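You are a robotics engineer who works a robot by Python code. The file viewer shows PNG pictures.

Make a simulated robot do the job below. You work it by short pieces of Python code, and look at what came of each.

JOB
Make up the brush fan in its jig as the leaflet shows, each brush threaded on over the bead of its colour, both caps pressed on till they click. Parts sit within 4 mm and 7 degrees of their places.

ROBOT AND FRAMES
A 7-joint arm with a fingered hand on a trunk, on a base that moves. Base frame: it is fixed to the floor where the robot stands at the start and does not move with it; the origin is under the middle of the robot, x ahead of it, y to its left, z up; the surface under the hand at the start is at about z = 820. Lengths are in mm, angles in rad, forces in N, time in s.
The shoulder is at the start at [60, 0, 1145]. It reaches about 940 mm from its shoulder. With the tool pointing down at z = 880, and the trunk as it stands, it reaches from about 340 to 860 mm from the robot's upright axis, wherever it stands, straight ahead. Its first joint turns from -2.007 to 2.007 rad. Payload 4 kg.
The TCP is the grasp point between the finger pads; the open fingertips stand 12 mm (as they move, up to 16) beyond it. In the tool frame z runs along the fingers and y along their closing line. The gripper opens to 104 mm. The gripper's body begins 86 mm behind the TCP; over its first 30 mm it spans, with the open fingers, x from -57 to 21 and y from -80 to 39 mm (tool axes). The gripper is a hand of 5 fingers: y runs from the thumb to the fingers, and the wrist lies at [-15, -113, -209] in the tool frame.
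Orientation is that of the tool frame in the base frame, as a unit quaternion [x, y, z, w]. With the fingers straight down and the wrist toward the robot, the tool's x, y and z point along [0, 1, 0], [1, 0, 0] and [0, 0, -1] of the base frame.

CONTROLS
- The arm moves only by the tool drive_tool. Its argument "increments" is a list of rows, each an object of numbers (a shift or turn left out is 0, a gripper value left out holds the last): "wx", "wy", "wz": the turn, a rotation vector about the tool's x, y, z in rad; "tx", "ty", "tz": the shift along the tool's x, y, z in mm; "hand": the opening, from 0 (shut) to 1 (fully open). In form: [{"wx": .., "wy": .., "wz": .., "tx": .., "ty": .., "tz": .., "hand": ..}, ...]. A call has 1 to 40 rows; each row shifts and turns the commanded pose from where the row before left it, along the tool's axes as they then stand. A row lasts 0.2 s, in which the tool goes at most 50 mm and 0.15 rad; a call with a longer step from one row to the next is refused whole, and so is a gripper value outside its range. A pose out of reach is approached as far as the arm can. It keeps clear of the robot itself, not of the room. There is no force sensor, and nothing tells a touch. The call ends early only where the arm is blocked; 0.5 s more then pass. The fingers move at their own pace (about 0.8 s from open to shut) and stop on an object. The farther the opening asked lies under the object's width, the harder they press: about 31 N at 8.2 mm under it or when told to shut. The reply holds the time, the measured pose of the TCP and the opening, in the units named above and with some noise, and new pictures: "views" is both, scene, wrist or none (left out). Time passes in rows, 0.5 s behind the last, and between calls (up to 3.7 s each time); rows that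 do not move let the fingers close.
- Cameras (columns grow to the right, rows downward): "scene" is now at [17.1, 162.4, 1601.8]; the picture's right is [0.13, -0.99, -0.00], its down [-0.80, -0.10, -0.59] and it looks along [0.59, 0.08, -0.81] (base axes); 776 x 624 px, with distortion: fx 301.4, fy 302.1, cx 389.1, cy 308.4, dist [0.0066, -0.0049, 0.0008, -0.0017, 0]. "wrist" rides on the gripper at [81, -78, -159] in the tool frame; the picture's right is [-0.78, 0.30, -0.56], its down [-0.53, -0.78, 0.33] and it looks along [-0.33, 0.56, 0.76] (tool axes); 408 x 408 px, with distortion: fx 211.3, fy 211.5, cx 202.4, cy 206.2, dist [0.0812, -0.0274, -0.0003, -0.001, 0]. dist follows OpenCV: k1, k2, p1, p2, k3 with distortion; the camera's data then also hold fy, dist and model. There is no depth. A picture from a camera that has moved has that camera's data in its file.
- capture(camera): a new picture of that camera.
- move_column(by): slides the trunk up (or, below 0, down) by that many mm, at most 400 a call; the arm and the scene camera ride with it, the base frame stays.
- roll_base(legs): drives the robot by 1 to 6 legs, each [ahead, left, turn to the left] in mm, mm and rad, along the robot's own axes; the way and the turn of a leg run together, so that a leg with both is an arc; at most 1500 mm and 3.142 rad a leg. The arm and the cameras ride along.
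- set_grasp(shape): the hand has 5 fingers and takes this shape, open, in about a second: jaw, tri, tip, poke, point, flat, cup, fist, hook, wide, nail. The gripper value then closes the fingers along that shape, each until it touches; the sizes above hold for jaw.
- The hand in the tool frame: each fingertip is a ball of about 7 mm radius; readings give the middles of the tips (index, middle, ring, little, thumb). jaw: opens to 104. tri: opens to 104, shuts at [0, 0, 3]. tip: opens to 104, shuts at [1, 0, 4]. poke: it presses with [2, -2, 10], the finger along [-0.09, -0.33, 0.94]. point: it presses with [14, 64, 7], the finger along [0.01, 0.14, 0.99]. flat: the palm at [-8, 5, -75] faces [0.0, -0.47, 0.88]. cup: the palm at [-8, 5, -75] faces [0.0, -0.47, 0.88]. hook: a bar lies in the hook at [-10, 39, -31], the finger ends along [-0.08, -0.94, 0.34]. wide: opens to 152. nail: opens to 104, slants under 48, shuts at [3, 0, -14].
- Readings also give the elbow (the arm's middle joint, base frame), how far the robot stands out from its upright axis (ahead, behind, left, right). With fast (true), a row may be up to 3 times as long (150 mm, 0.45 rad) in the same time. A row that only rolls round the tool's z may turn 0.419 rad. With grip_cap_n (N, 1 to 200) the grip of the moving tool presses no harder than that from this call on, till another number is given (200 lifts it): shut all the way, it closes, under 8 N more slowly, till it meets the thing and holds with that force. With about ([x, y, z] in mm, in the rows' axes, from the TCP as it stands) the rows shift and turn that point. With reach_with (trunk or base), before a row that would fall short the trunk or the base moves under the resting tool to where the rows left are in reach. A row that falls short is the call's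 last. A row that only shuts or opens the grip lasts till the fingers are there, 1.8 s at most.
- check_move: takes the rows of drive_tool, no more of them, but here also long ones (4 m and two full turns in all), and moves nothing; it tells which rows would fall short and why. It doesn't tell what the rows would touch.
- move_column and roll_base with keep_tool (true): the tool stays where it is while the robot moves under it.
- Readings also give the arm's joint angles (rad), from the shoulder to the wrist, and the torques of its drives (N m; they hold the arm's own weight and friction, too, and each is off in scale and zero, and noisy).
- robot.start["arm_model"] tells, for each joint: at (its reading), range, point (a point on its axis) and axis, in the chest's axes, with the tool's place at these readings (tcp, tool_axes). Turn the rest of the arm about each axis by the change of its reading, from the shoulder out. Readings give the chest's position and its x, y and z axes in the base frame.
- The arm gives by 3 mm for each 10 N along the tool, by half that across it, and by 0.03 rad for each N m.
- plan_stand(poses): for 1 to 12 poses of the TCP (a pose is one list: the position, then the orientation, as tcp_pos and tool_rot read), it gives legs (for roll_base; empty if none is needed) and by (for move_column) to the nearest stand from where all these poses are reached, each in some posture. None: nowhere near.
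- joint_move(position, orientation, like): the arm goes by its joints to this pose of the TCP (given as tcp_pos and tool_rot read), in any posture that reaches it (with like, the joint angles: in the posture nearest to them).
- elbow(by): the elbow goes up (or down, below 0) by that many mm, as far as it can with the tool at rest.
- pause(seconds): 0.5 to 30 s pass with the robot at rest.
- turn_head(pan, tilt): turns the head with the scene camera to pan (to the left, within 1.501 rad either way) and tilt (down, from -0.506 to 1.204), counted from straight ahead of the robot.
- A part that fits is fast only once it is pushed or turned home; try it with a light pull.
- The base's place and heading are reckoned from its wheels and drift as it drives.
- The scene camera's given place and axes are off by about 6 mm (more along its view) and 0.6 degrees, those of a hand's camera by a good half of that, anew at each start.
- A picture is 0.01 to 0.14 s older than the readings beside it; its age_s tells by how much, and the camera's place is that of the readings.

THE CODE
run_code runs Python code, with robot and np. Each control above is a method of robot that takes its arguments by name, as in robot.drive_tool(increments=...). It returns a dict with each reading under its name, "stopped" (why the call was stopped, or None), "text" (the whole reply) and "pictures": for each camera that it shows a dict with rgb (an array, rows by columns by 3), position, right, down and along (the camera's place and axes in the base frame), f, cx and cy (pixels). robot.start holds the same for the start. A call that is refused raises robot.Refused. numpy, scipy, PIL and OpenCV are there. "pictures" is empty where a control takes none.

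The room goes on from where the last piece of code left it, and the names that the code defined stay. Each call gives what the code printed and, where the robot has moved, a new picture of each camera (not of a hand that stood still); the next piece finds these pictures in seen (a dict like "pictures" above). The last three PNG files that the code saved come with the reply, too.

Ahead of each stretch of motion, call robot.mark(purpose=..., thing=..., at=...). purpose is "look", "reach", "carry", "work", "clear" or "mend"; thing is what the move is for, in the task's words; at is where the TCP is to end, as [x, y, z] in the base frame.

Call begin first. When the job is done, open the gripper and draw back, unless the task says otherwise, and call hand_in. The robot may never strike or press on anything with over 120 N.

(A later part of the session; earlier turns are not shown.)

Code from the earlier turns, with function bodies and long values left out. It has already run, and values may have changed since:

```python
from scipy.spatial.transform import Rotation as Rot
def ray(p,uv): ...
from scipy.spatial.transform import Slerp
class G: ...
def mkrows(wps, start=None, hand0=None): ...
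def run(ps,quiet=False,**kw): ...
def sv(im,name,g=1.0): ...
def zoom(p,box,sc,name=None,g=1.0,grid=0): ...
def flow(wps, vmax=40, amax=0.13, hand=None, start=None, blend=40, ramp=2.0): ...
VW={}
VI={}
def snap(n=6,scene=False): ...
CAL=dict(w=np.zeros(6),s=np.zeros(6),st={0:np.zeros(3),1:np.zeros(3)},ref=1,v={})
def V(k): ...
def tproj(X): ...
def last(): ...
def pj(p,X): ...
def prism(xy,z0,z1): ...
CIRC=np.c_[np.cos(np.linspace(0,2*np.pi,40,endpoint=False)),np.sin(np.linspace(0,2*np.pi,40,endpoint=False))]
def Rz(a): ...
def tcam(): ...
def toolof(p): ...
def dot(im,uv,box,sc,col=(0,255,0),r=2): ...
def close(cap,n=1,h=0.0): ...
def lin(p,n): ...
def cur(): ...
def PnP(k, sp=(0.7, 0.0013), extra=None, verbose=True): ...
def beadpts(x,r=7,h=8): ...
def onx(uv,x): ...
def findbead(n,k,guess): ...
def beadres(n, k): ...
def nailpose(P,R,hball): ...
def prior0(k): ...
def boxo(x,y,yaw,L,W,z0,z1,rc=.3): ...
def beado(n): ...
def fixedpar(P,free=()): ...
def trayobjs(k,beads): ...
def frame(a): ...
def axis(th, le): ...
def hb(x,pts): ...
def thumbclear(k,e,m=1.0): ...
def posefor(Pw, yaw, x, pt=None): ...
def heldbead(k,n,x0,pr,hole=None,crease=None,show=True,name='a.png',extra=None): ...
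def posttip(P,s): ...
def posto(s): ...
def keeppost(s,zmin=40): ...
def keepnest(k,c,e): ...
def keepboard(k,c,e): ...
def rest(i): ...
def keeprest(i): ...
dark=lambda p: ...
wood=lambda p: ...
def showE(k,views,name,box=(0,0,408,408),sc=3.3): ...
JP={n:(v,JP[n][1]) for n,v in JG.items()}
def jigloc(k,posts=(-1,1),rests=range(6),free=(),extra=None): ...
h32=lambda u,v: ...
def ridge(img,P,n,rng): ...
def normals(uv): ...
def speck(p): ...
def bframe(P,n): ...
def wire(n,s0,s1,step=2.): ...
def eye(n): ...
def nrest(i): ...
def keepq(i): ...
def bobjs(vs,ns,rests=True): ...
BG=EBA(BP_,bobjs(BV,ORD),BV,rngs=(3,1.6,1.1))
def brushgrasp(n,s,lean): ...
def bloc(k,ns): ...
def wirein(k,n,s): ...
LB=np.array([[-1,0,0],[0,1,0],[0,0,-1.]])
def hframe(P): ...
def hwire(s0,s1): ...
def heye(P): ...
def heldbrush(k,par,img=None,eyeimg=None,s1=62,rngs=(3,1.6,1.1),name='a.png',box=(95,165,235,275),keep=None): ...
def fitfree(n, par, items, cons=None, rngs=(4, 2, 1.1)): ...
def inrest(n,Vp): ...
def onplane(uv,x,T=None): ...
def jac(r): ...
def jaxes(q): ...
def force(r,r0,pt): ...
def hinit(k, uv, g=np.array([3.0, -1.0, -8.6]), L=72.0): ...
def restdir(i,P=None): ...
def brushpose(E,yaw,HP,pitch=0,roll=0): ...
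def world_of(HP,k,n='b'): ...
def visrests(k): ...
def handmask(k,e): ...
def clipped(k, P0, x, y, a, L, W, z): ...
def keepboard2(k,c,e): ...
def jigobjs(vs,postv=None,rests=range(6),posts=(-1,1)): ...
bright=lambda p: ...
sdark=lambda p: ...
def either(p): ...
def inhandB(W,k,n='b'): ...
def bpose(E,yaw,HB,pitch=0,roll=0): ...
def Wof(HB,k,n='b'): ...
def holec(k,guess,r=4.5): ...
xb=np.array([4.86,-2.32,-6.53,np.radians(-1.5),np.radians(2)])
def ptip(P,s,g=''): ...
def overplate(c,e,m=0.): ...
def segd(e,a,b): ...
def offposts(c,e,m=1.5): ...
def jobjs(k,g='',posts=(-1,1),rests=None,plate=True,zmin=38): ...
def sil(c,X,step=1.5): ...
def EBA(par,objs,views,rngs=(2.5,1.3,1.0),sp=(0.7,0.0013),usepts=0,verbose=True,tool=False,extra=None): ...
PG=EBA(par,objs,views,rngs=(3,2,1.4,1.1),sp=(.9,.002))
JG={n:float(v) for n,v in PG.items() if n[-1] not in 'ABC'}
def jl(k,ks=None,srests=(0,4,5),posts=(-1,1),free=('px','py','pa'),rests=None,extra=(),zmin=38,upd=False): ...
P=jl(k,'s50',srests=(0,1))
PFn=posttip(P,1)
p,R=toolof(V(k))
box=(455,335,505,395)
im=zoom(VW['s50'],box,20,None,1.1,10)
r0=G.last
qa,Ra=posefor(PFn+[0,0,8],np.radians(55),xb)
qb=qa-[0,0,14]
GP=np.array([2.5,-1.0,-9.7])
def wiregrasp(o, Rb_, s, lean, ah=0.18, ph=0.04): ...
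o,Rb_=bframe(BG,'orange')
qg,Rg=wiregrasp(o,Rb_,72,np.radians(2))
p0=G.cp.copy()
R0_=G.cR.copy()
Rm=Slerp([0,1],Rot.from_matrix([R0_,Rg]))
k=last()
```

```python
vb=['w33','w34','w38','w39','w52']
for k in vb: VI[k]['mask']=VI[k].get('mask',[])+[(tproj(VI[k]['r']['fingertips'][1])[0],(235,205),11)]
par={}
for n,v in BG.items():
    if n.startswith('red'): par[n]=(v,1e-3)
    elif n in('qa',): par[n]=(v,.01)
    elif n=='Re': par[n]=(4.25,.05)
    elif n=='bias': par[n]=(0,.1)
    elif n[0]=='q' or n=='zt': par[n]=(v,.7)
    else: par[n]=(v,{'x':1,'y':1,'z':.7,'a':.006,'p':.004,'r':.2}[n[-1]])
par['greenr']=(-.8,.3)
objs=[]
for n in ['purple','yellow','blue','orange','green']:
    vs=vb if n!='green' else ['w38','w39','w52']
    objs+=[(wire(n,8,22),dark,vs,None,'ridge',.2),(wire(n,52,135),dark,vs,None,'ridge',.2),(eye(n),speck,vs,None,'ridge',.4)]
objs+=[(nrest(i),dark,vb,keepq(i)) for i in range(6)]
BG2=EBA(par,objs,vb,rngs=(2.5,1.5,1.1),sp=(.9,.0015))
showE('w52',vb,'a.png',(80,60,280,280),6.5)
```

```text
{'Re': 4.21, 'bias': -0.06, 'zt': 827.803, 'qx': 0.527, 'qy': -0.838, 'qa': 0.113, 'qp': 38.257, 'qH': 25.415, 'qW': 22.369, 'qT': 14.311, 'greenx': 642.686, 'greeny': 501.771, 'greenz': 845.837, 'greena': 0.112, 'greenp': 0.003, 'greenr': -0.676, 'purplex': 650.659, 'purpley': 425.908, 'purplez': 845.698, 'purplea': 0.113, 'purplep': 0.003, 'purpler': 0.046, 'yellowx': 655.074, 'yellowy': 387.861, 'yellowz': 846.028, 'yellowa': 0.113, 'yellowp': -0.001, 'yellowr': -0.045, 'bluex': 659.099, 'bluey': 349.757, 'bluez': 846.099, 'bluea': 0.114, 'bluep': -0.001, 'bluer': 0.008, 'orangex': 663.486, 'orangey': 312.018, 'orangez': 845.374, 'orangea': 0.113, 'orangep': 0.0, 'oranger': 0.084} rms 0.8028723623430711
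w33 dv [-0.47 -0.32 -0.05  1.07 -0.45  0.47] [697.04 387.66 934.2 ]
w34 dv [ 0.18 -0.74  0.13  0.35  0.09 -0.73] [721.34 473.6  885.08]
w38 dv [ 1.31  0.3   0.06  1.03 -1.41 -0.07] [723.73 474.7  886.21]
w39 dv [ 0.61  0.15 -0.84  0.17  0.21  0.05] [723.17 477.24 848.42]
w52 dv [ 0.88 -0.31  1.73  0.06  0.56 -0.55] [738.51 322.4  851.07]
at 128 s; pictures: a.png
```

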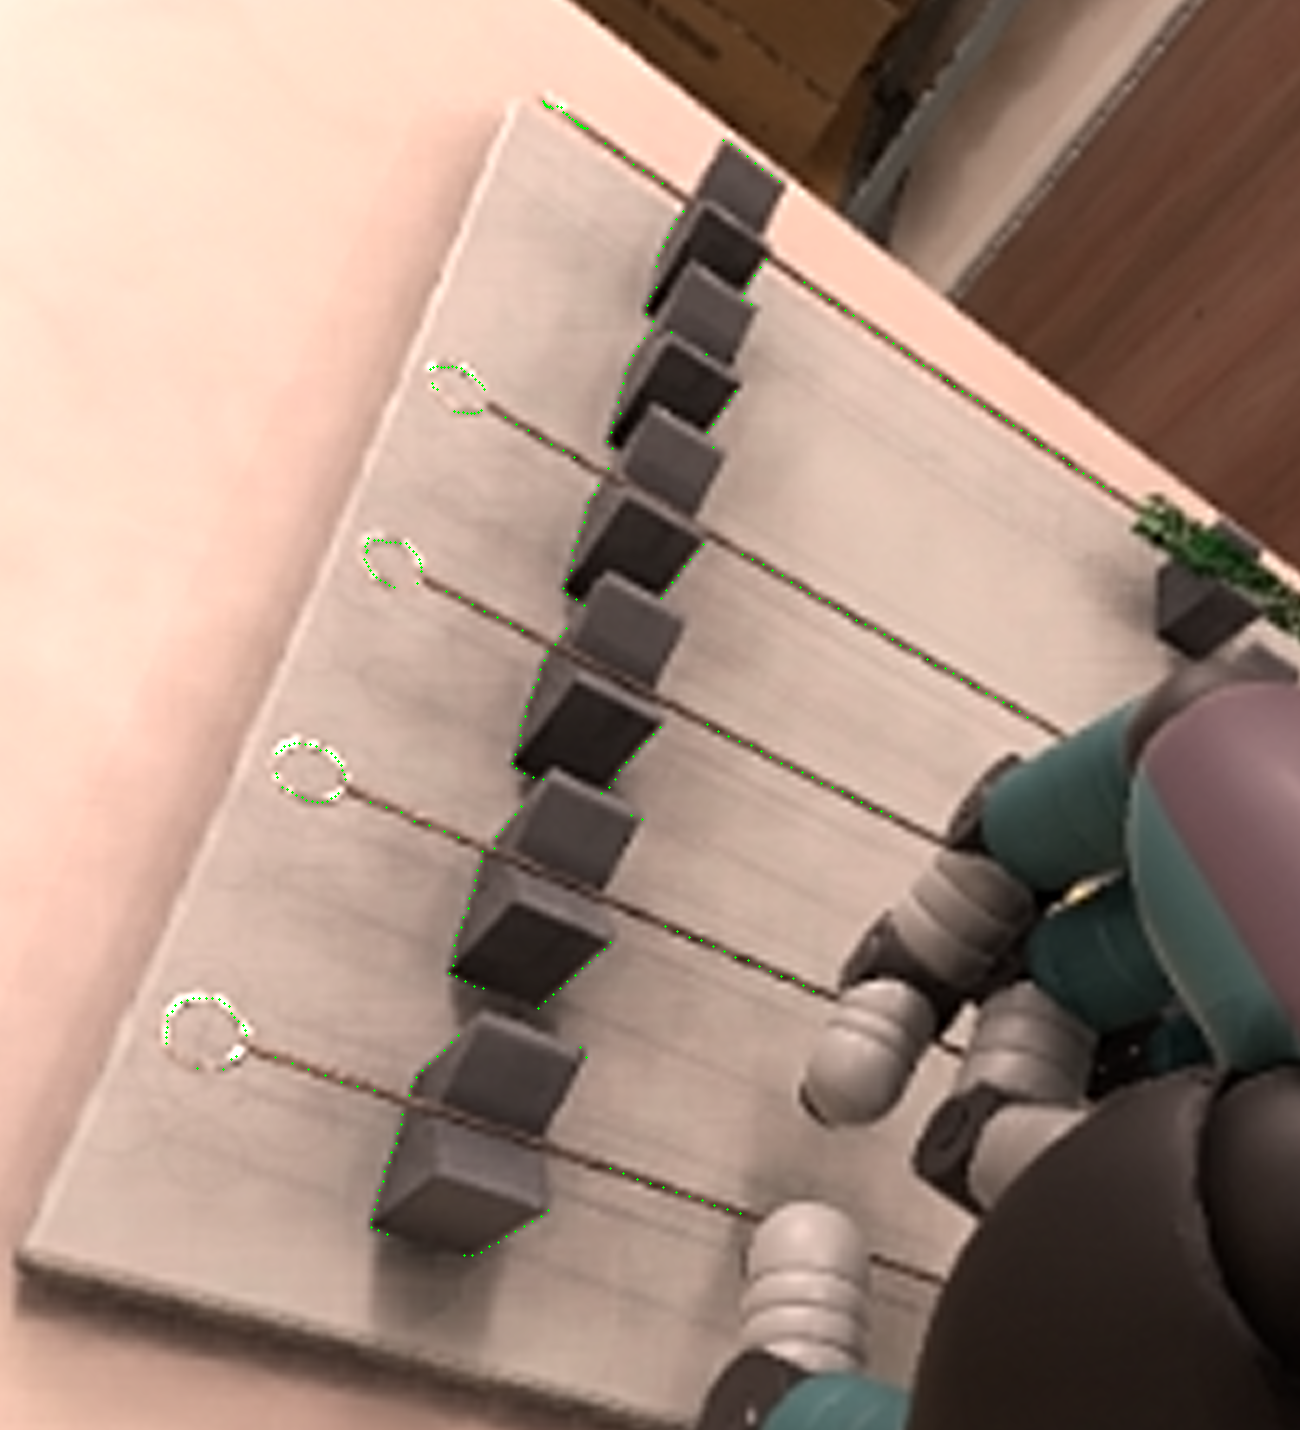

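```python
BG={n:float(v) for n,v in BG2.items()}; BG['orangez']=845.7; BG['orangey']-=.1
cur(); r0=G.last; o,Rb_=bframe(BG,'orange'); qg,Rg=wiregrasp(o,Rb_,72,np.radians(2))
run(flow([(qg,Rg,.12)],vmax=6,ramp=1.5)); print(force(G.last,r0,(3,0,-6)))
snap(n=3); k=last(); bloc(k,['purple','yellow','blue','orange']); p,R=toolof(V(k)); wi=R.T@(o+Rb_[:,0]*72-p); print('wire in tool',wi)
if abs(wi[2]+9.7)<1.6 and abs(wi[1]+1)<2.5:
    close(6); snap(n=3)
    robot.mark(purpose='carry',thing='orange brush',at=[545.,55.,852.])
    run(flow([(G.cp+[0,0,22],None)],vmax=6,ramp=1.5)); print(G.last['fingertips'][::4])
    snap(n=6,scene=True)
box=(90,170,250,280); sv(np.vstack([zoom(VW['w%d'%(G.nv-i)],box,7,None,1.5,10) for i in (2,1)]),'a.png')
```

```text
t 129.3 stop None tcp [738.1, 322.1, 835.2] gap 13.6 q [-0.129, 1.335, 0.293, 0.833, 0.49, 0.908, -1.599] tq [0.43, -35.67, 2.24, -5.12, 0.76, 0.02, -0.05]
   meas-cmd [ 0.94  0.92 -0.73] rot [1.53 5.36 2.06] mrad; chest [82.8, 43.2, 1145.9]
(array([-0.6 , -0.74,  0.71]), 0.9412381259295589)
view w53
wire in tool [ 2.72 -0.21 -9.67]
t 130.7 stop None tcp [737.9, 322.5, 836.7] gap 0.1 q [-0.131, 1.333, 0.293, 0.833, 0.49, 0.908, -1.599] tq [0.58, -33.35, 1.07, -4.84, 0.21, 0.12, 0.0]
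   meas-cmd [0.74 1.32 0.77] rot [1.53 5.36 2.06] mrad; chest [82.5, 43.3, 1145.9]
[[4.7, 3.3, -14.9], [-7.5, -3.1, -50.8], [-24.7, -7.7, -57.8], [-35.5, -8.2, -64.4], [2.7, -7.8, -16.4]]
view w54
t 132.1 stop None tcp [736.1, 323.2, 856.0] gap 0.1 q [-0.127, 1.29, 0.295, 0.859, 0.487, 0.92, -1.58] tq [-0.13, -35.98, 2.05, -5.69, 0.66, 0.18, 0.07]
   meas-cmd [-1.06  2.02 -1.93] rot [1.53 5.36 2.06] mrad; chest [82.7, 43.2, 1145.9]
[[6.3, 1.0, -14.7], [3.3, -5.4, -15.8]]
view w55
at 132 s; pictures: scene, wrist, a.png
```

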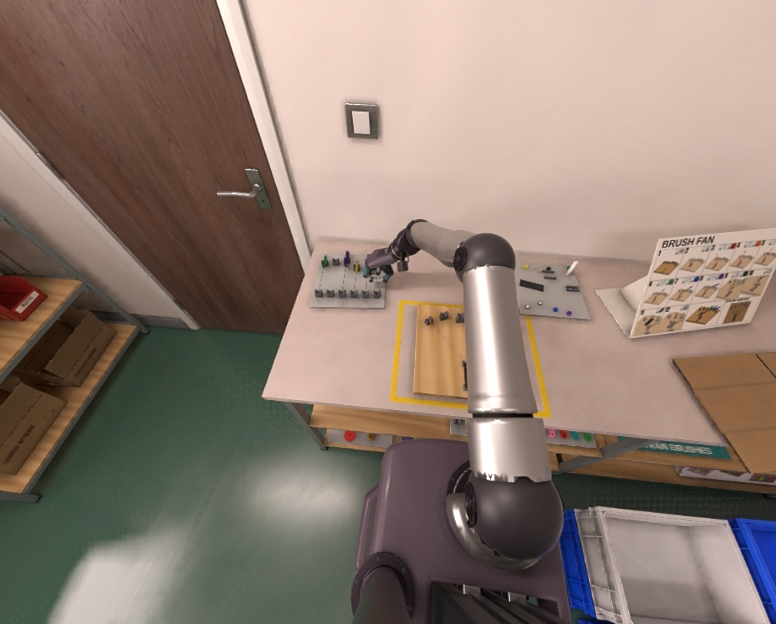

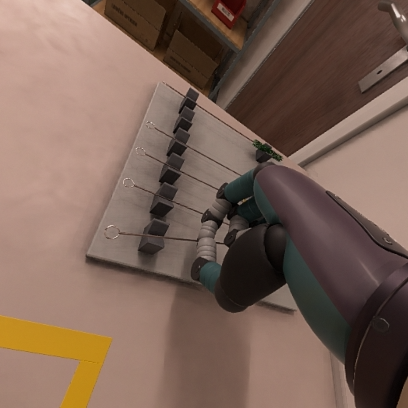

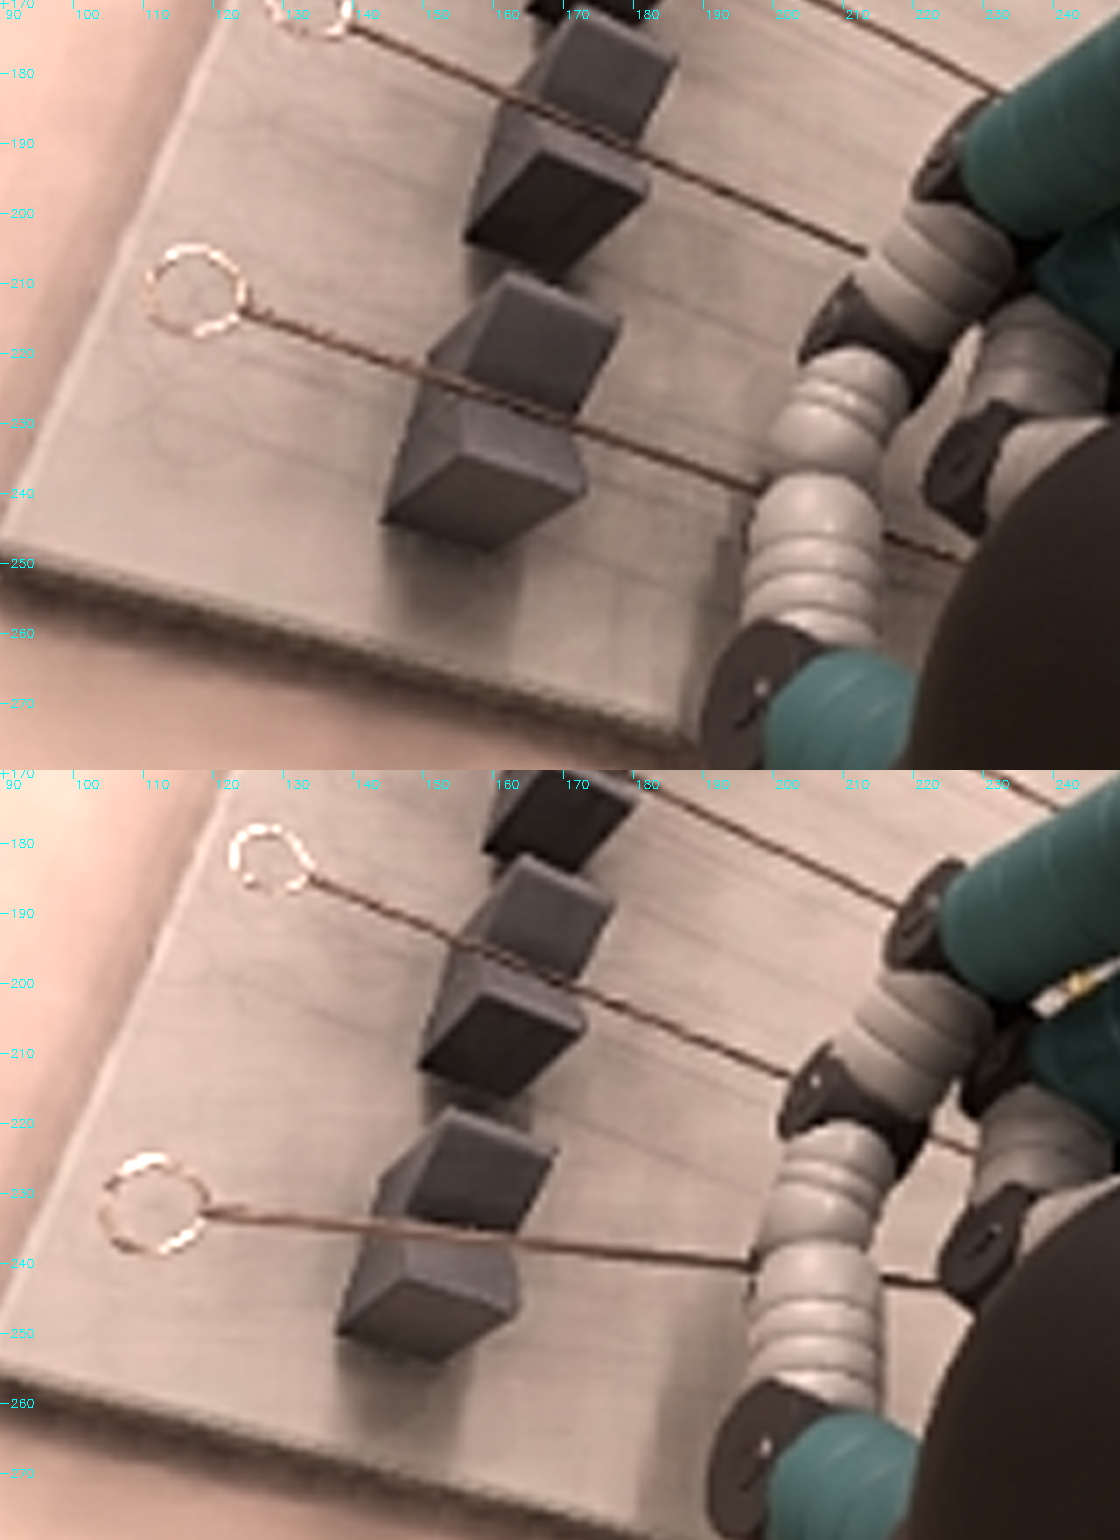

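```python
k='w55'; bloc(k,['purple','yellow','blue']); p,R=toolof(V(k)); print(p)
def hfit(k,uv,p0=.05,sp_=.04,r0=-.1,img=None,name='a.png',L=71.):
    T=tcam(); g=np.array([3.3,-2.,-9.7]); d=np.ravel(ray(T,uv)); e=T['position']+d*(g[2]+L*p0-T['position'][2])/d[2]
    w=(g-e)/np.linalg.norm(g-e); u=LB.T@w; s=-e[0]/w[0]; X=e+w*s
    par=dict(y=(X[1],1.5),z=(X[2],.5),s=(s,3),a=(np.arctan2(u[1],u[0]),.1),p=(p0,sp_),r=(r0,.3),Re=(4.23,1e-3))
    HP=heldbrush(k,par,s1=60,rngs=(2,1.4,1.1),name=name,img=img or dark,box=(int(uv[0])-15,int(min(uv[1],235))-20,235,int(max(uv[1],245))+20))
    o,Rh=hframe(HP); print('eye to grip',np.linalg.norm(o-g)); return o,Rh
HB=hfit(k,(111.6,231.7)); W=Wof(HB,k); print(W)
ks='s55'; box=(345,250,400,312); im=zoom(VW[ks],box,20,None,1.1,5); CAL['v'][ks]=CAL['v']['s43'].copy()
dot(im,pj(V(ks),np.r_[wire('b',8,205,8)(W),eye('b')(W)[::5]]),box,20,r=2); sv(im,'b.png')
```

```text
[736.36 321.23 857.05]
{'Re': 4.23, 'y': -0.049, 'z': -9.95, 's': 75.566, 'a': 0.401, 'p': 0.027, 'r': 0.36} eye [ 69.54 -29.55  -7.91] sd {'y': 0.132, 'z': 0.336, 's': 0.302, 'a': 0.007, 'p': 0.025, 'r': 0.155}
eye to grip 71.76224465779615
{'bx': np.float64(665.482125254308), 'by': np.float64(295.99302201835235), 'bz': np.float64(867.567466672121), 'ba': np.float64(0.33535616936215307), 'bp': np.float64(-0.007684759559412502), 'br': np.float64(0.40673896810745325), 'Re': 4.25}
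at 132 s; pictures: a.png, b.png
```

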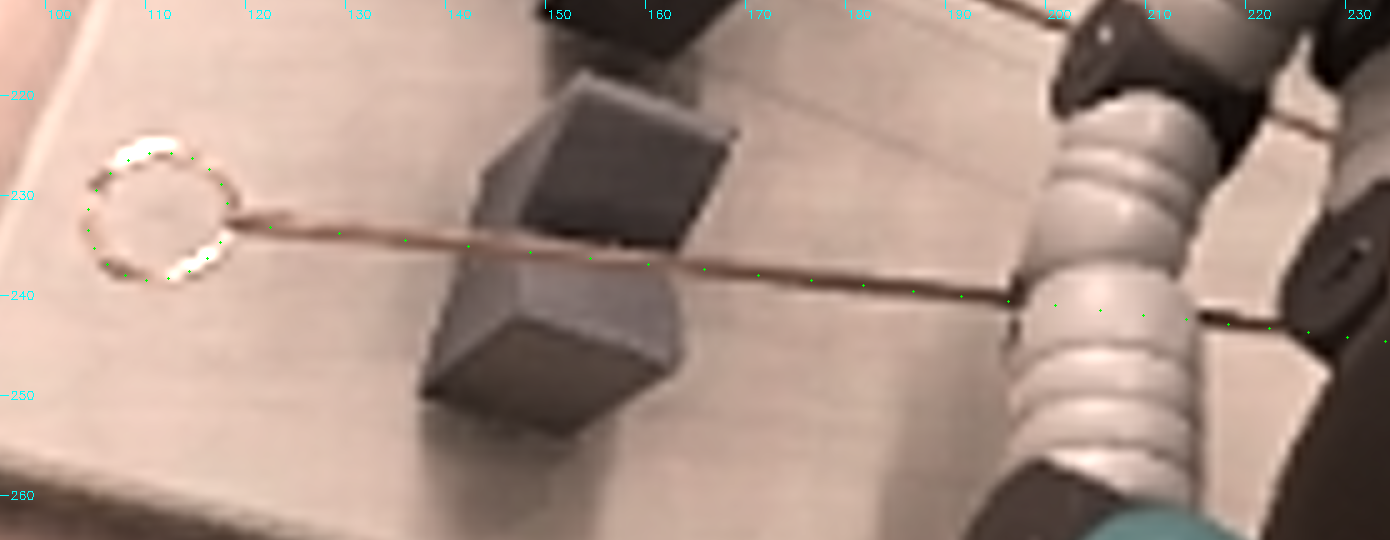

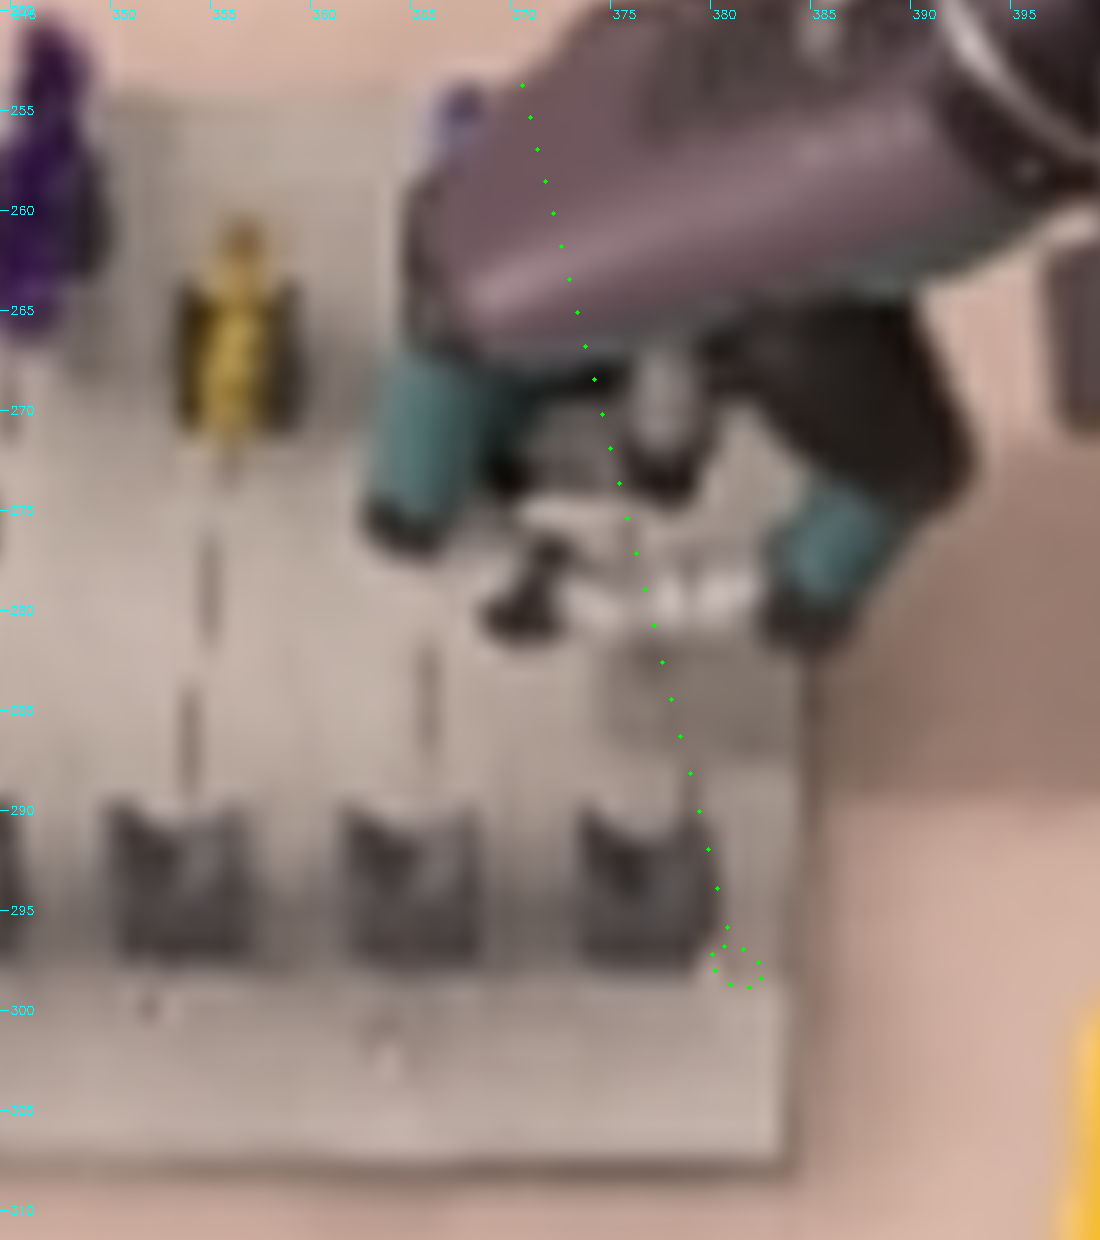

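```python
def setroll(HB,r):
    o,Rh=HB; a,p_,_=Rot.from_matrix(LB.T@Rh).as_euler('ZYX'); return o,LB@Rot.from_euler('ZYX',[a,p_,r]).as_matrix()
HB=setroll(HB,.2); cur(); PFn=posttip(JG,1)
q,Rq=bpose(PFn+[0,0,18],restdir(1,PFn),HB,roll=.12); print(q,Rq)
p0=G.cp.copy()
run(flow([(p0+[-5,-3,45],None),(p0+[-40,-55,92],None),(q+[20,35,22],Rq),(q,Rq)],vmax=35,blend=30,ramp=3))
snap(n=8,scene=True); k=last(); print(G.last['fingertips'][::4])
zoom(VW[k],(40,150,260,330),6.4,'a.png',1.5,10)
zoom(VW['s'+k[1:]],(400,270,520,400),10,'b.png',1.2,10)
```

```text
[547.55  56.   925.75] [[-1.   -0.04  0.01]
 [-0.04  1.   -0.08]
 [-0.01 -0.08 -1.  ]]
t 135.9 stop None tcp [548.2, 55.0, 925.5] gap 0.1 q [0.44, 0.688, 0.312, 1.819, 0.478, 0.843, -2.152] tq [-0.4, -23.3, 1.54, -3.62, 0.47, 0.45, 0.07]
   meas-cmd [ 0.65 -1.   -0.25] rot [ 2.02  0.23 -0.83] mrad; chest [83.3, 43.7, 1145.5]
view w56
[[6.3, 1.0, -14.7], [3.3, -5.4, -15.8]]
at 136 s; pictures: scene, wrist, a.png, b.png
```

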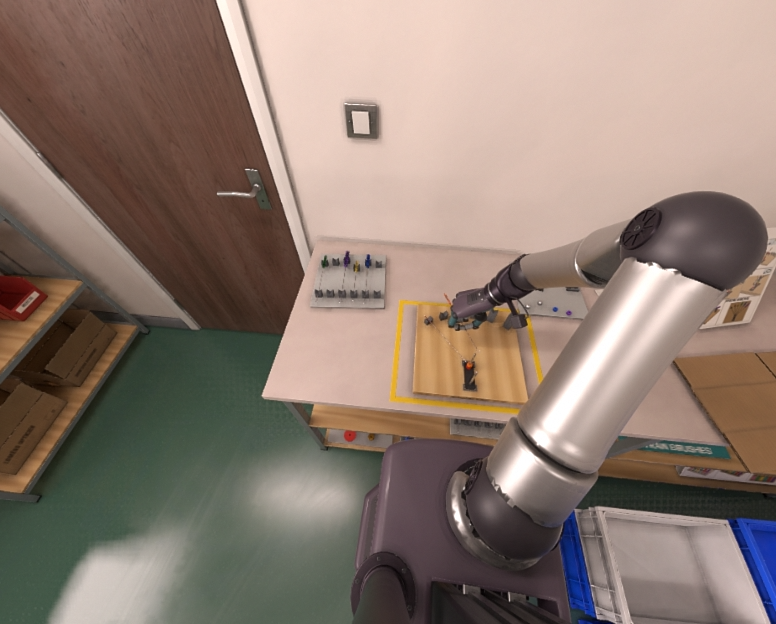

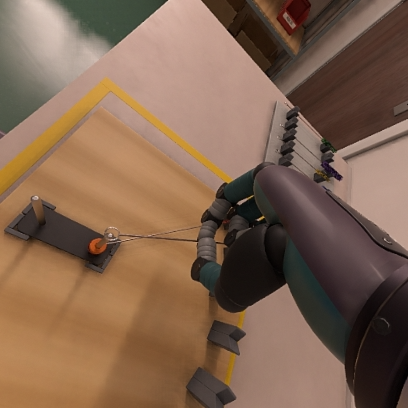

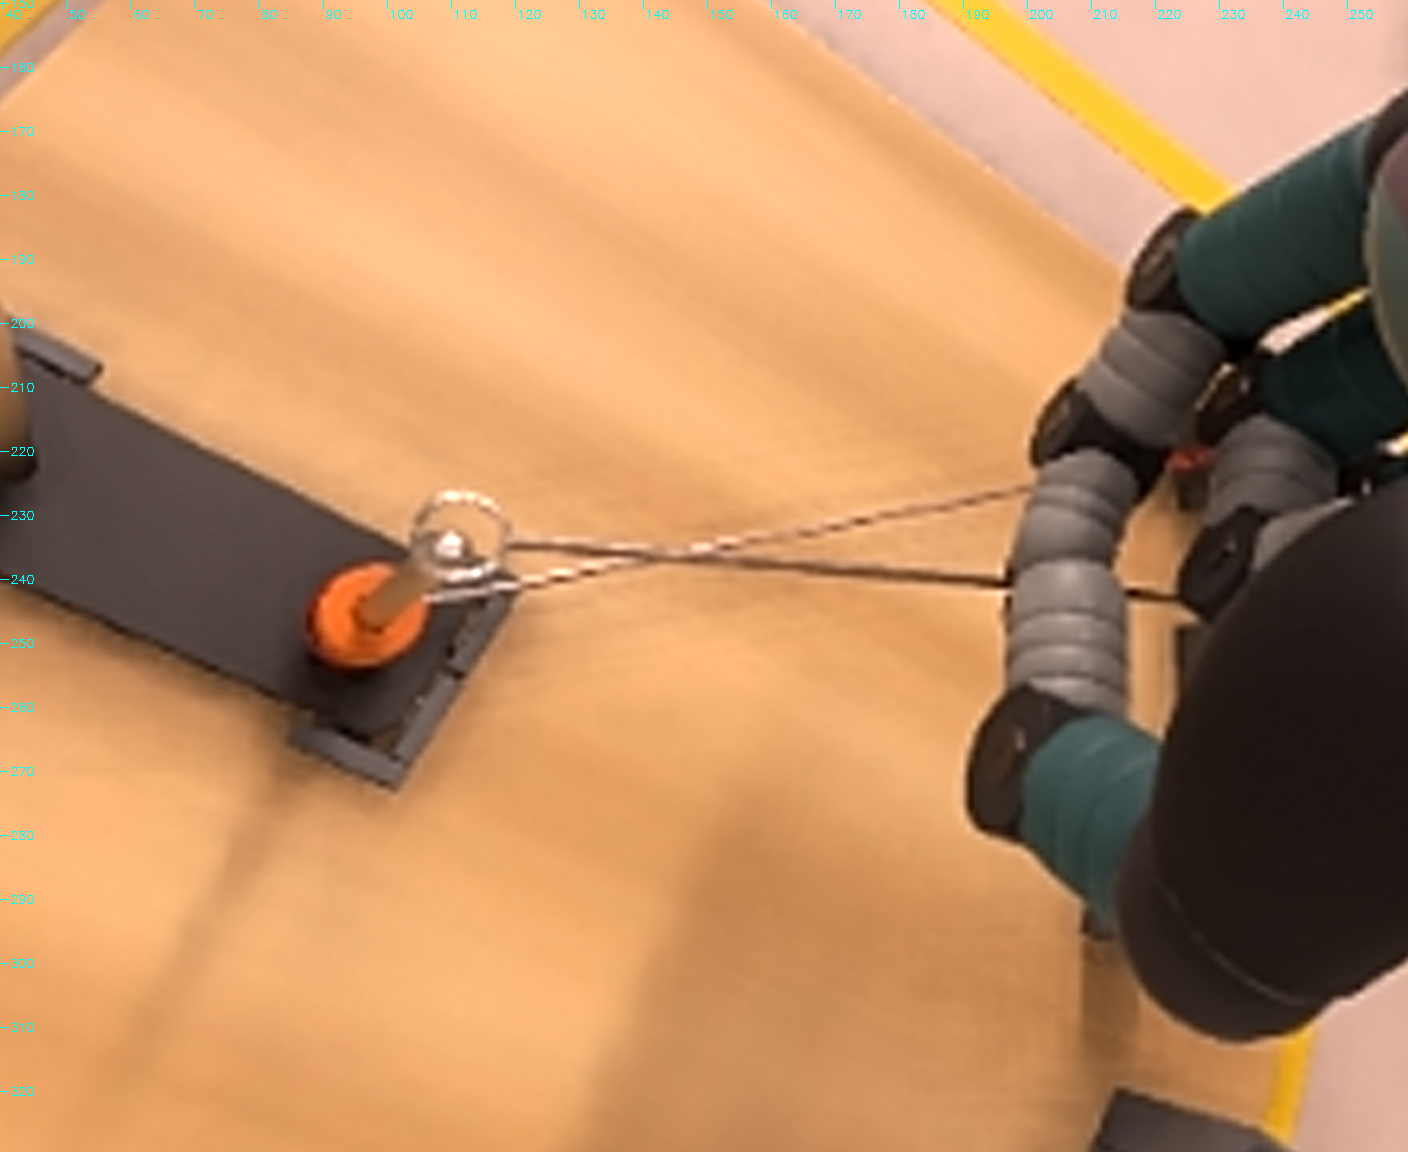

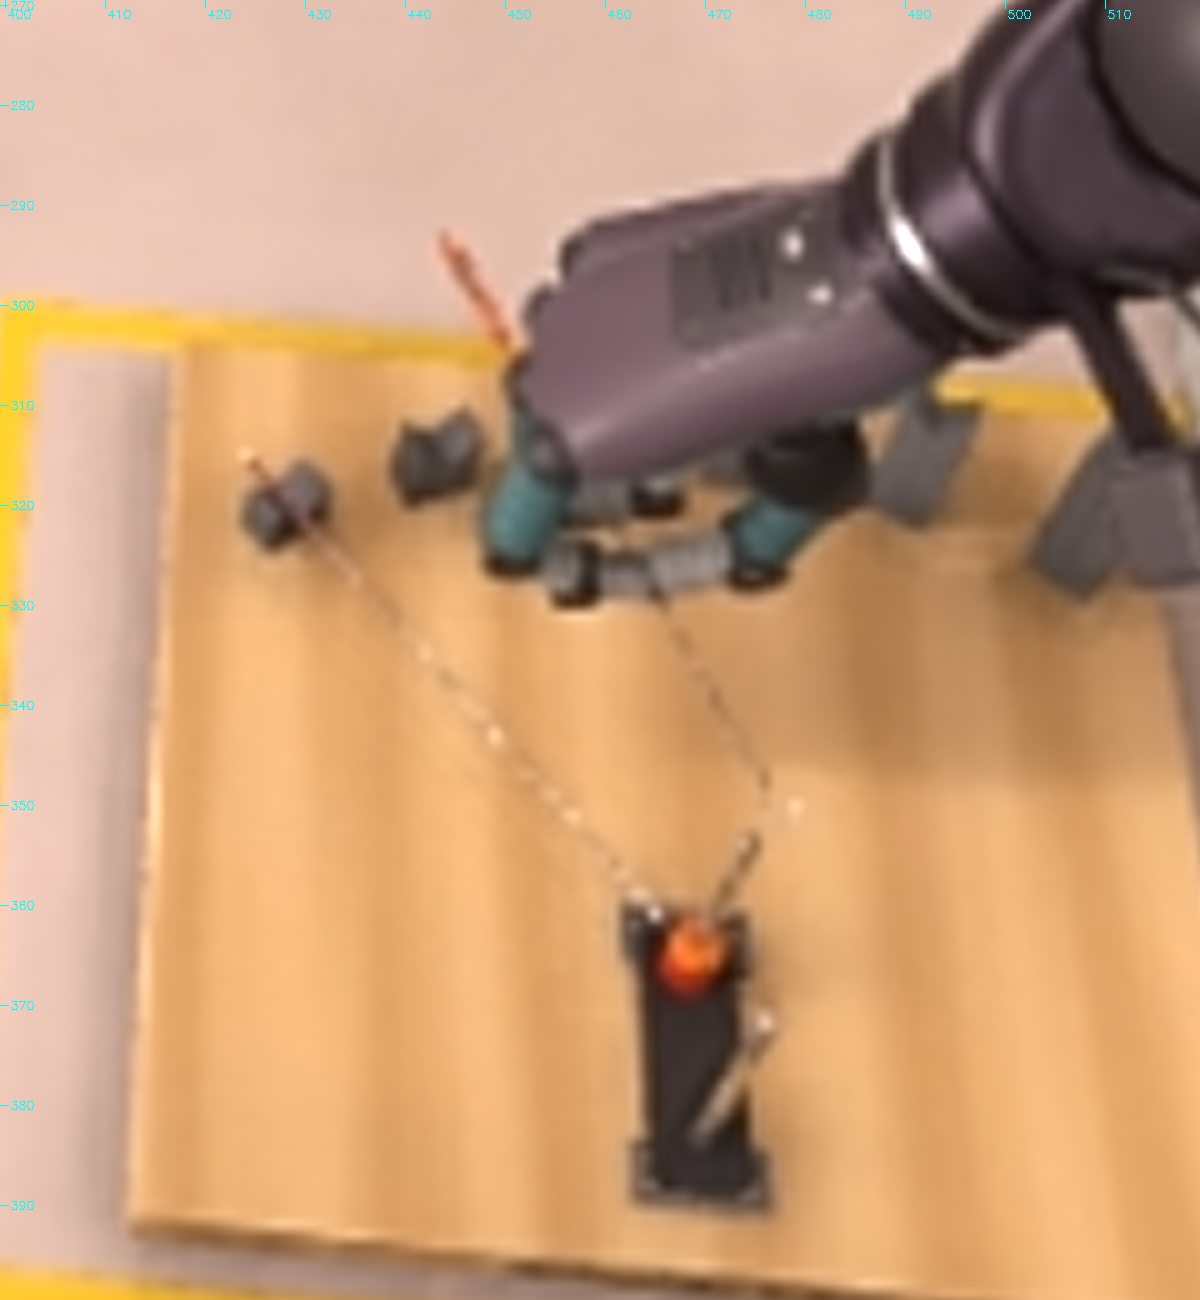

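```python
def eyefit(k,HB,ks=None,col=None,eyeimg=speck,rsig=.05,sb=(165,200),keepe=None,show=True,wimg=dark):
    W=Wof(HB,k); W['Re']=4.23; par={q:(v,s_) for (q,v),s_ in zip(W.items(),[2,2,2.5,.03,.03,rsig,1e-3])}
    m=VI[k].get('mask',[]); VI[k]['mask']=[]
    items=[(k,wire('b',8,60),wimg,.25),(k,eye('b'),eyeimg,.35)]
    if ks: items+=[(ks,wire('b',10,60),either,.25)]+([(ks,wire('b',*sb),(lambda p:lin(p,col)),.2)] if col else [])
    p,R=toolof(V(k))
    def cons(P): o,Rb_=bframe(P,'b'); g=R.T@(o-p); w=R.T@Rb_[:,0]; return np.array([((g+w*(3.3-g[0])/w[0])[2]+9.7)/.8])
    W2=fitfree('b',par,items,cons=cons,rngs=(2.2,1.4,1)); VI[k]['mask']=m; H=inhandB(W2,k); print('eye in tool',H[0])
    if show:
        c=tproj(H[0])[0]; box=(int(c[0])-22,int(c[1])-22,int(c[0])+22,int(c[1])+22); a=zoom(VW[k],box,18,None,1.5,10); dot(a,pj(V(k),np.r_[eye('b')(W2)[::2],wire('b',6,20)(W2)]),box,18,r=2); dot(a,pj(V(k),posttip(JG,1)),box,18,(0,0,255),3)
        if ks:
            U=pj(V(ks),np.r_[wire('b',8,205,8)(W2),eye('b')(W2)[::5]]); c=(U.min(0)+U.max(0))/2; box=(int(c[0])-36,int(c[1])-36,int(c[0])+36,int(c[1])+36); b=zoom(VW[ks],box,11,None,1.1,10); dot(b,U,box,11,r=1); dot(b,pj(V(ks),posttip(JG,1)),box,11,(0,0,255),2); a=np.hstack([a,b])
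        sv(a,'a.png')
    return W2,H
k='w56'; VI[k]['mask']=[((111.3,233.2),(111.3,233.2),9)]
P=jl(k,'s56',srests=(0,1),posts=(-1,),upd=False); showE(k,[k,'s56'],'b.png',(0,90,260,408),4)
W2,HB2=eyefit(k,HB,'s56','orange'); print(posttip(JG,1),posttip(P,1))
```

```text
tcp [546.32  54.65 925.52] -cmd [-1.22 -1.35 -0.23] dv [-0.26 -1.14  0.27  0.56 -0.54 -0.41] {'px': np.float64(0.161), 'py': np.float64(0.012), 'pa': np.float64(-0.003)} rms 0.44 far post [479.41  24.17 917.67]
{'bx': np.float64(478.393), 'by': np.float64(21.612), 'bz': np.float64(938.321), 'ba': np.float64(0.457), 'bp': np.float64(-0.034), 'br': np.float64(0.117)} [0.13 0.13 0.47 0.   0.01 0.05]
eye in tool [ 69.14 -31.25 -10.58]
[479.25  24.24 917.67] [479.41  24.17 917.67]
at 136 s; pictures: b.png, a.png
```

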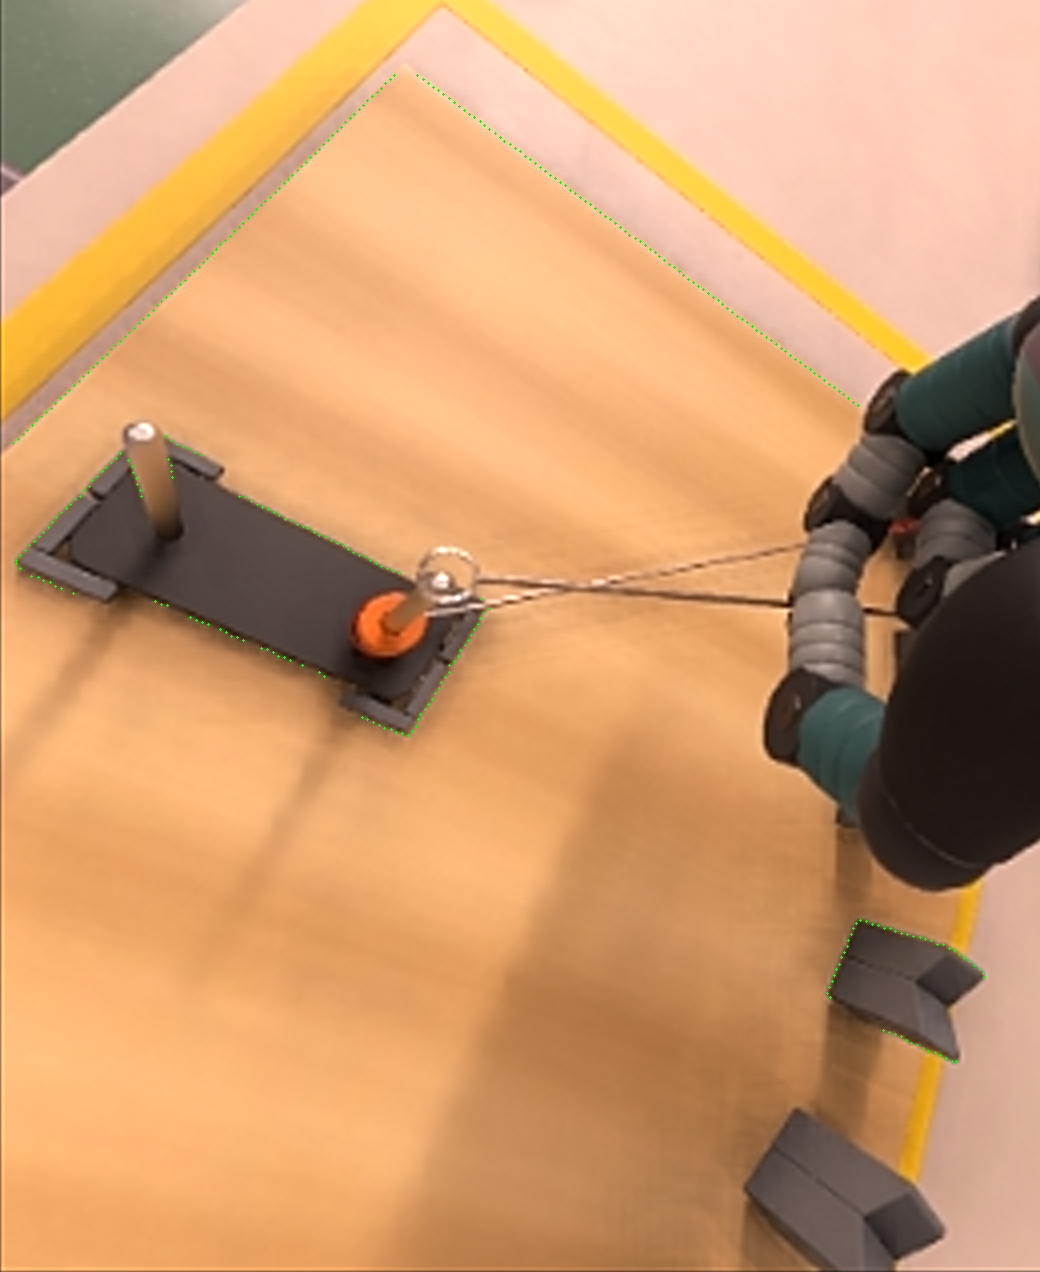

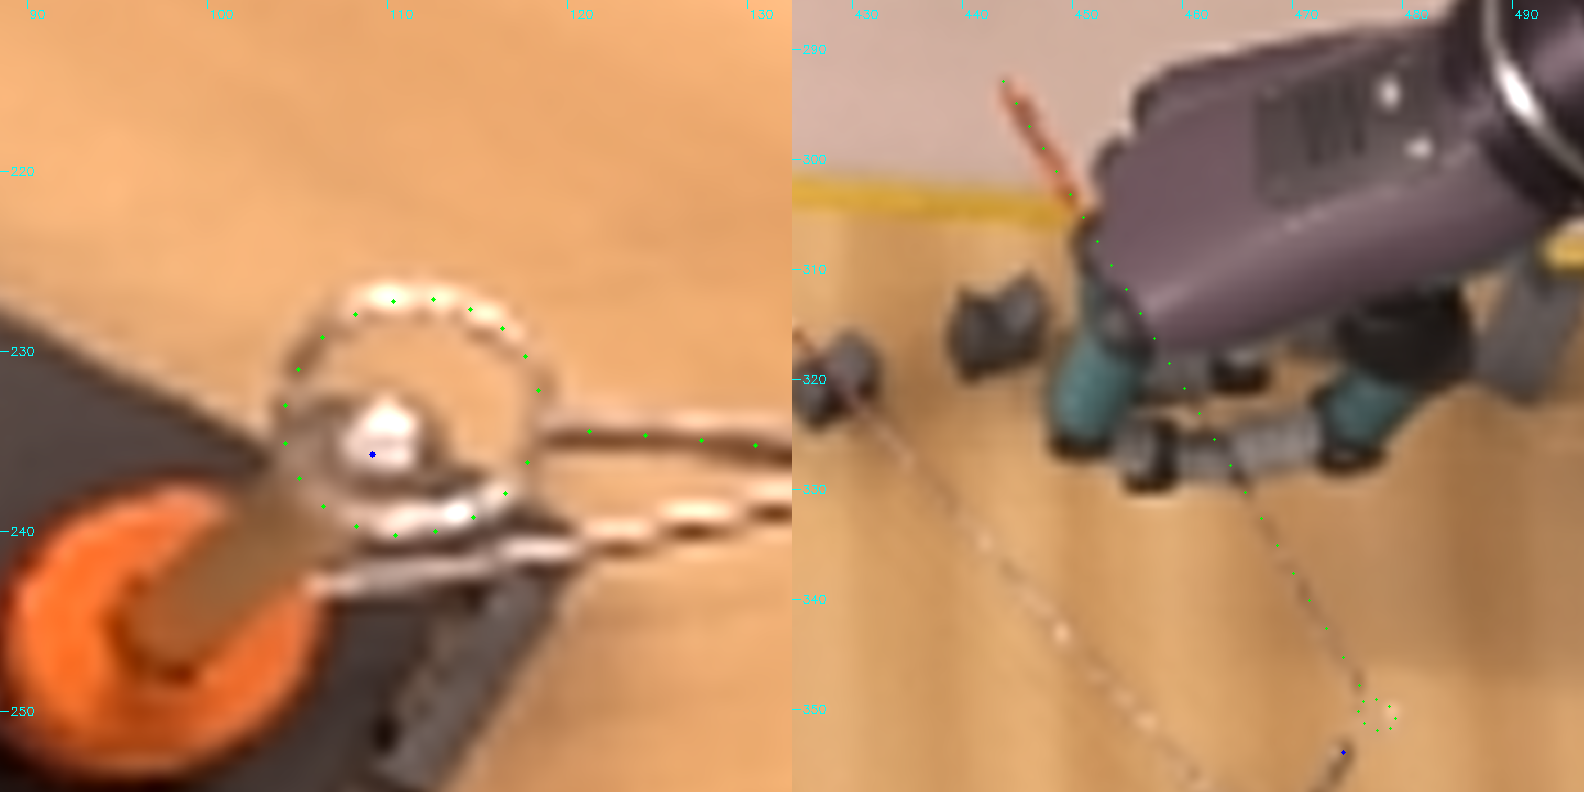

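```python
HB=HB2; PFn=posttip(P,1); cur(); ya_=restdir(1,PFn); rl=.12
a=bpose(PFn+[0,0,7],ya_,HB,roll=rl); b=bpose(PFn+[0,0,-9],ya_,HB,roll=rl)
run(flow([a],vmax=7,ramp=1.5)+mkrows([(b[0],b[1],None,3.3)],start=a))
snap(n=4,scene=True); k=last()
box=(70,195,160,275); im=zoom(VW[k],box,12,None,1.5,10); dot(im,tproj(HB[0]+np.c_[CIRC*4.25,np.zeros(40)][::3]@HB[1].T),box,12,r=1); sv(im,'a.png')
```

```text
t 138.0 stop None tcp [551.4, 58.2, 898.6] gap 0.1 q [0.466, 0.757, 0.339, 1.826, 0.508, 0.761, -2.218] tq [0.0, -22.57, 1.95, -3.03, 0.52, 0.33, -0.05]
   meas-cmd [3.35 1.56 0.18] rot [ 5.83 -3.51  4.37] mrad; chest [83.4, 43.6, 1145.5]
view w57
at 138 s; pictures: scene, wrist, a.png
```

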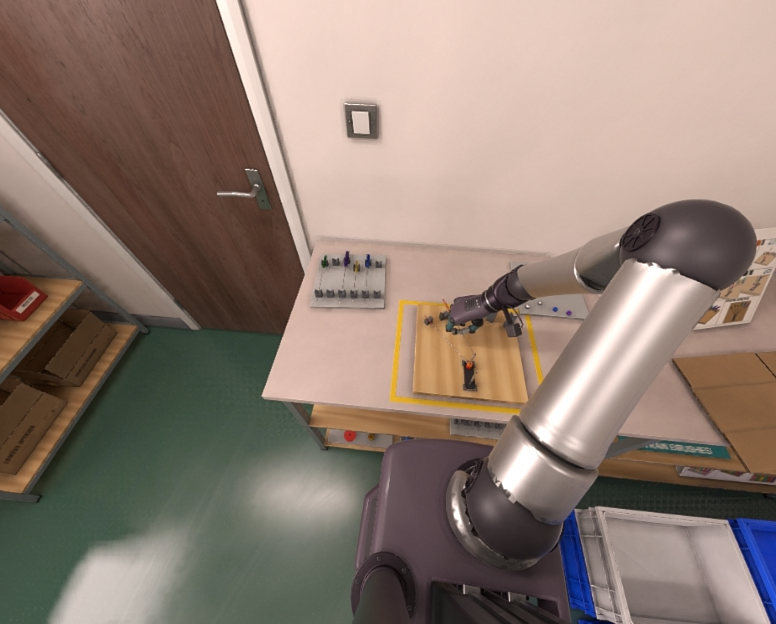

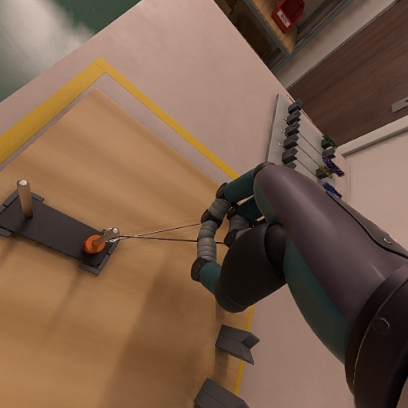

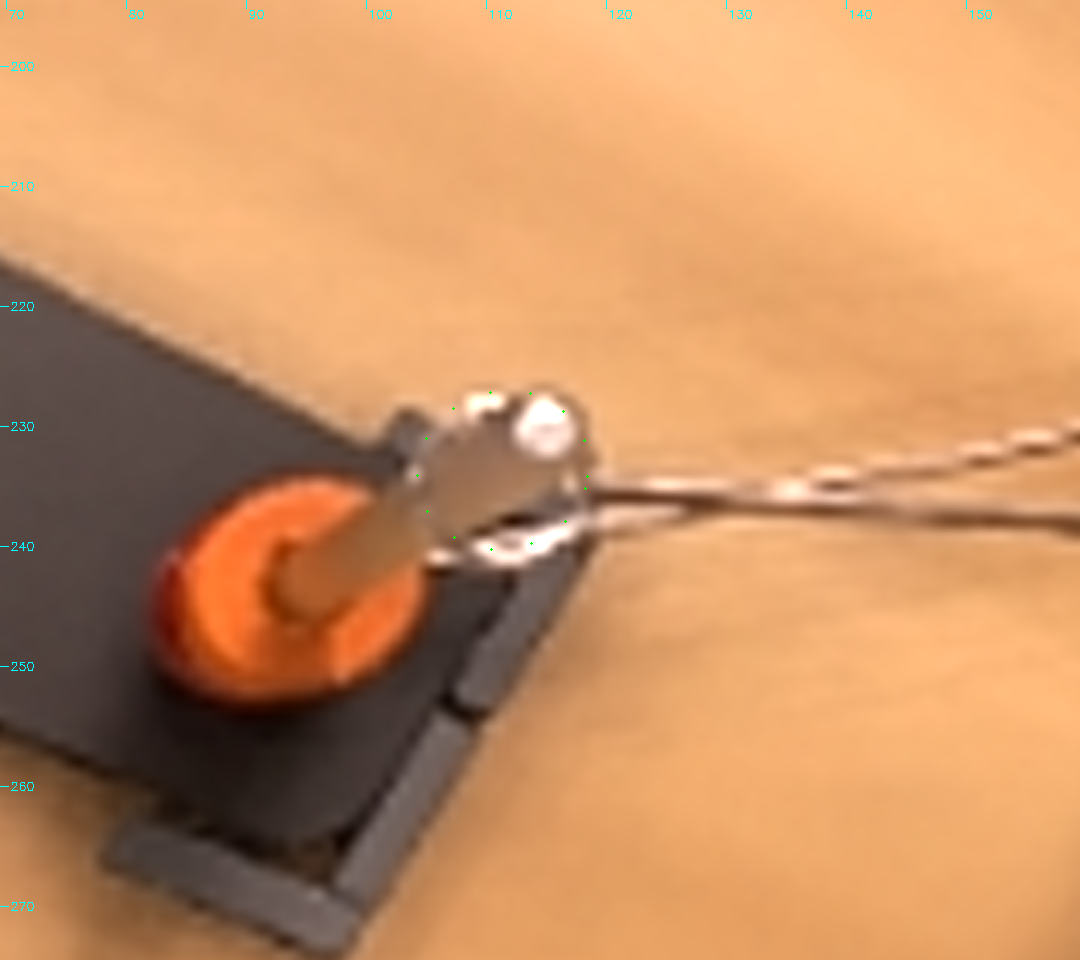

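```python
k='w57'; VI[k]['mask']=[((111.3,233.7),(111.3,233.7),10)]
P=jl(k,'s57',srests=(0,1),posts=(-1,)); p,R=toolof(V(k)); print('eye',p+R@HB[0],'post',PFn)
cur(); ZW=[851.6+9.5*i for i in range(6)]
a=bpose([PFn[0],PFn[1],ZW[1]+1.2],ya_,HB,roll=rl)
run(flow([a],vmax=9,ramp=3))
snap(n=6,scene=True); k=last(); print(force(G.last,VI['w57']['r'],(3,0,-8)))
box=(50,165,250,335); im=zoom(VW[k],box,7,None,1.5,10); dot(im,tproj(HB[0]+np.c_[CIRC*4.25,np.zeros(40)][::3]@HB[1].T),box,7,r=1); sv(im,'a.png')
zoom(VW['s'+k[1:]],(410,295,500,385),12,'b.png',1.2,10)
VI[k]['mask']=[((111.3,233.7),(111.3,233.7),14)]; P=jl(k,'s'+k[1:],srests=(0,),posts=(-1,)); p,R=toolof(V(k)); print('eye',p+R@HB[0])
```

```text
tcp [550.27  57.43 898.91] -cmd [2.22 0.79 0.49] dv [-0.02 -0.68  0.33  1.43  1.7  -0.41] {'px': np.float64(-1.361), 'py': np.float64(0.22), 'pa': np.float64(-0.006)} rms 0.51 far post [477.9   24.31 917.67]
eye [481.64  24.83 908.79] post [479.41  24.17 917.67]
t 140.1 stop None tcp [548.5, 57.3, 851.0] gap 0.1 q [0.457, 0.873, 0.323, 1.815, 0.522, 0.67, -2.285] tq [0.45, -22.03, 1.6, -2.22, 0.1, 0.19, -0.08]
   meas-cmd [ 0.45  0.66 -1.05] rot [-2.12 -1.76  0.16] mrad; chest [83.3, 43.6, 1145.7]
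view w58
(array([0.83, 0.69, 2.38]), 4.521540153508626)
tcp [547.21  55.65 851.78] -cmd [-0.84 -0.99 -0.27] dv [ 0.67 -0.21  0.04  2.9   3.03  0.25] {'px': np.float64(0.094), 'py': np.float64(-0.194), 'pa': np.float64(-0.007)} rms 0.44 far post [479.35  23.86 917.67]
eye [478.61  23.16 862.15]
at 140 s; pictures: scene, wrist, a.png, b.png
```

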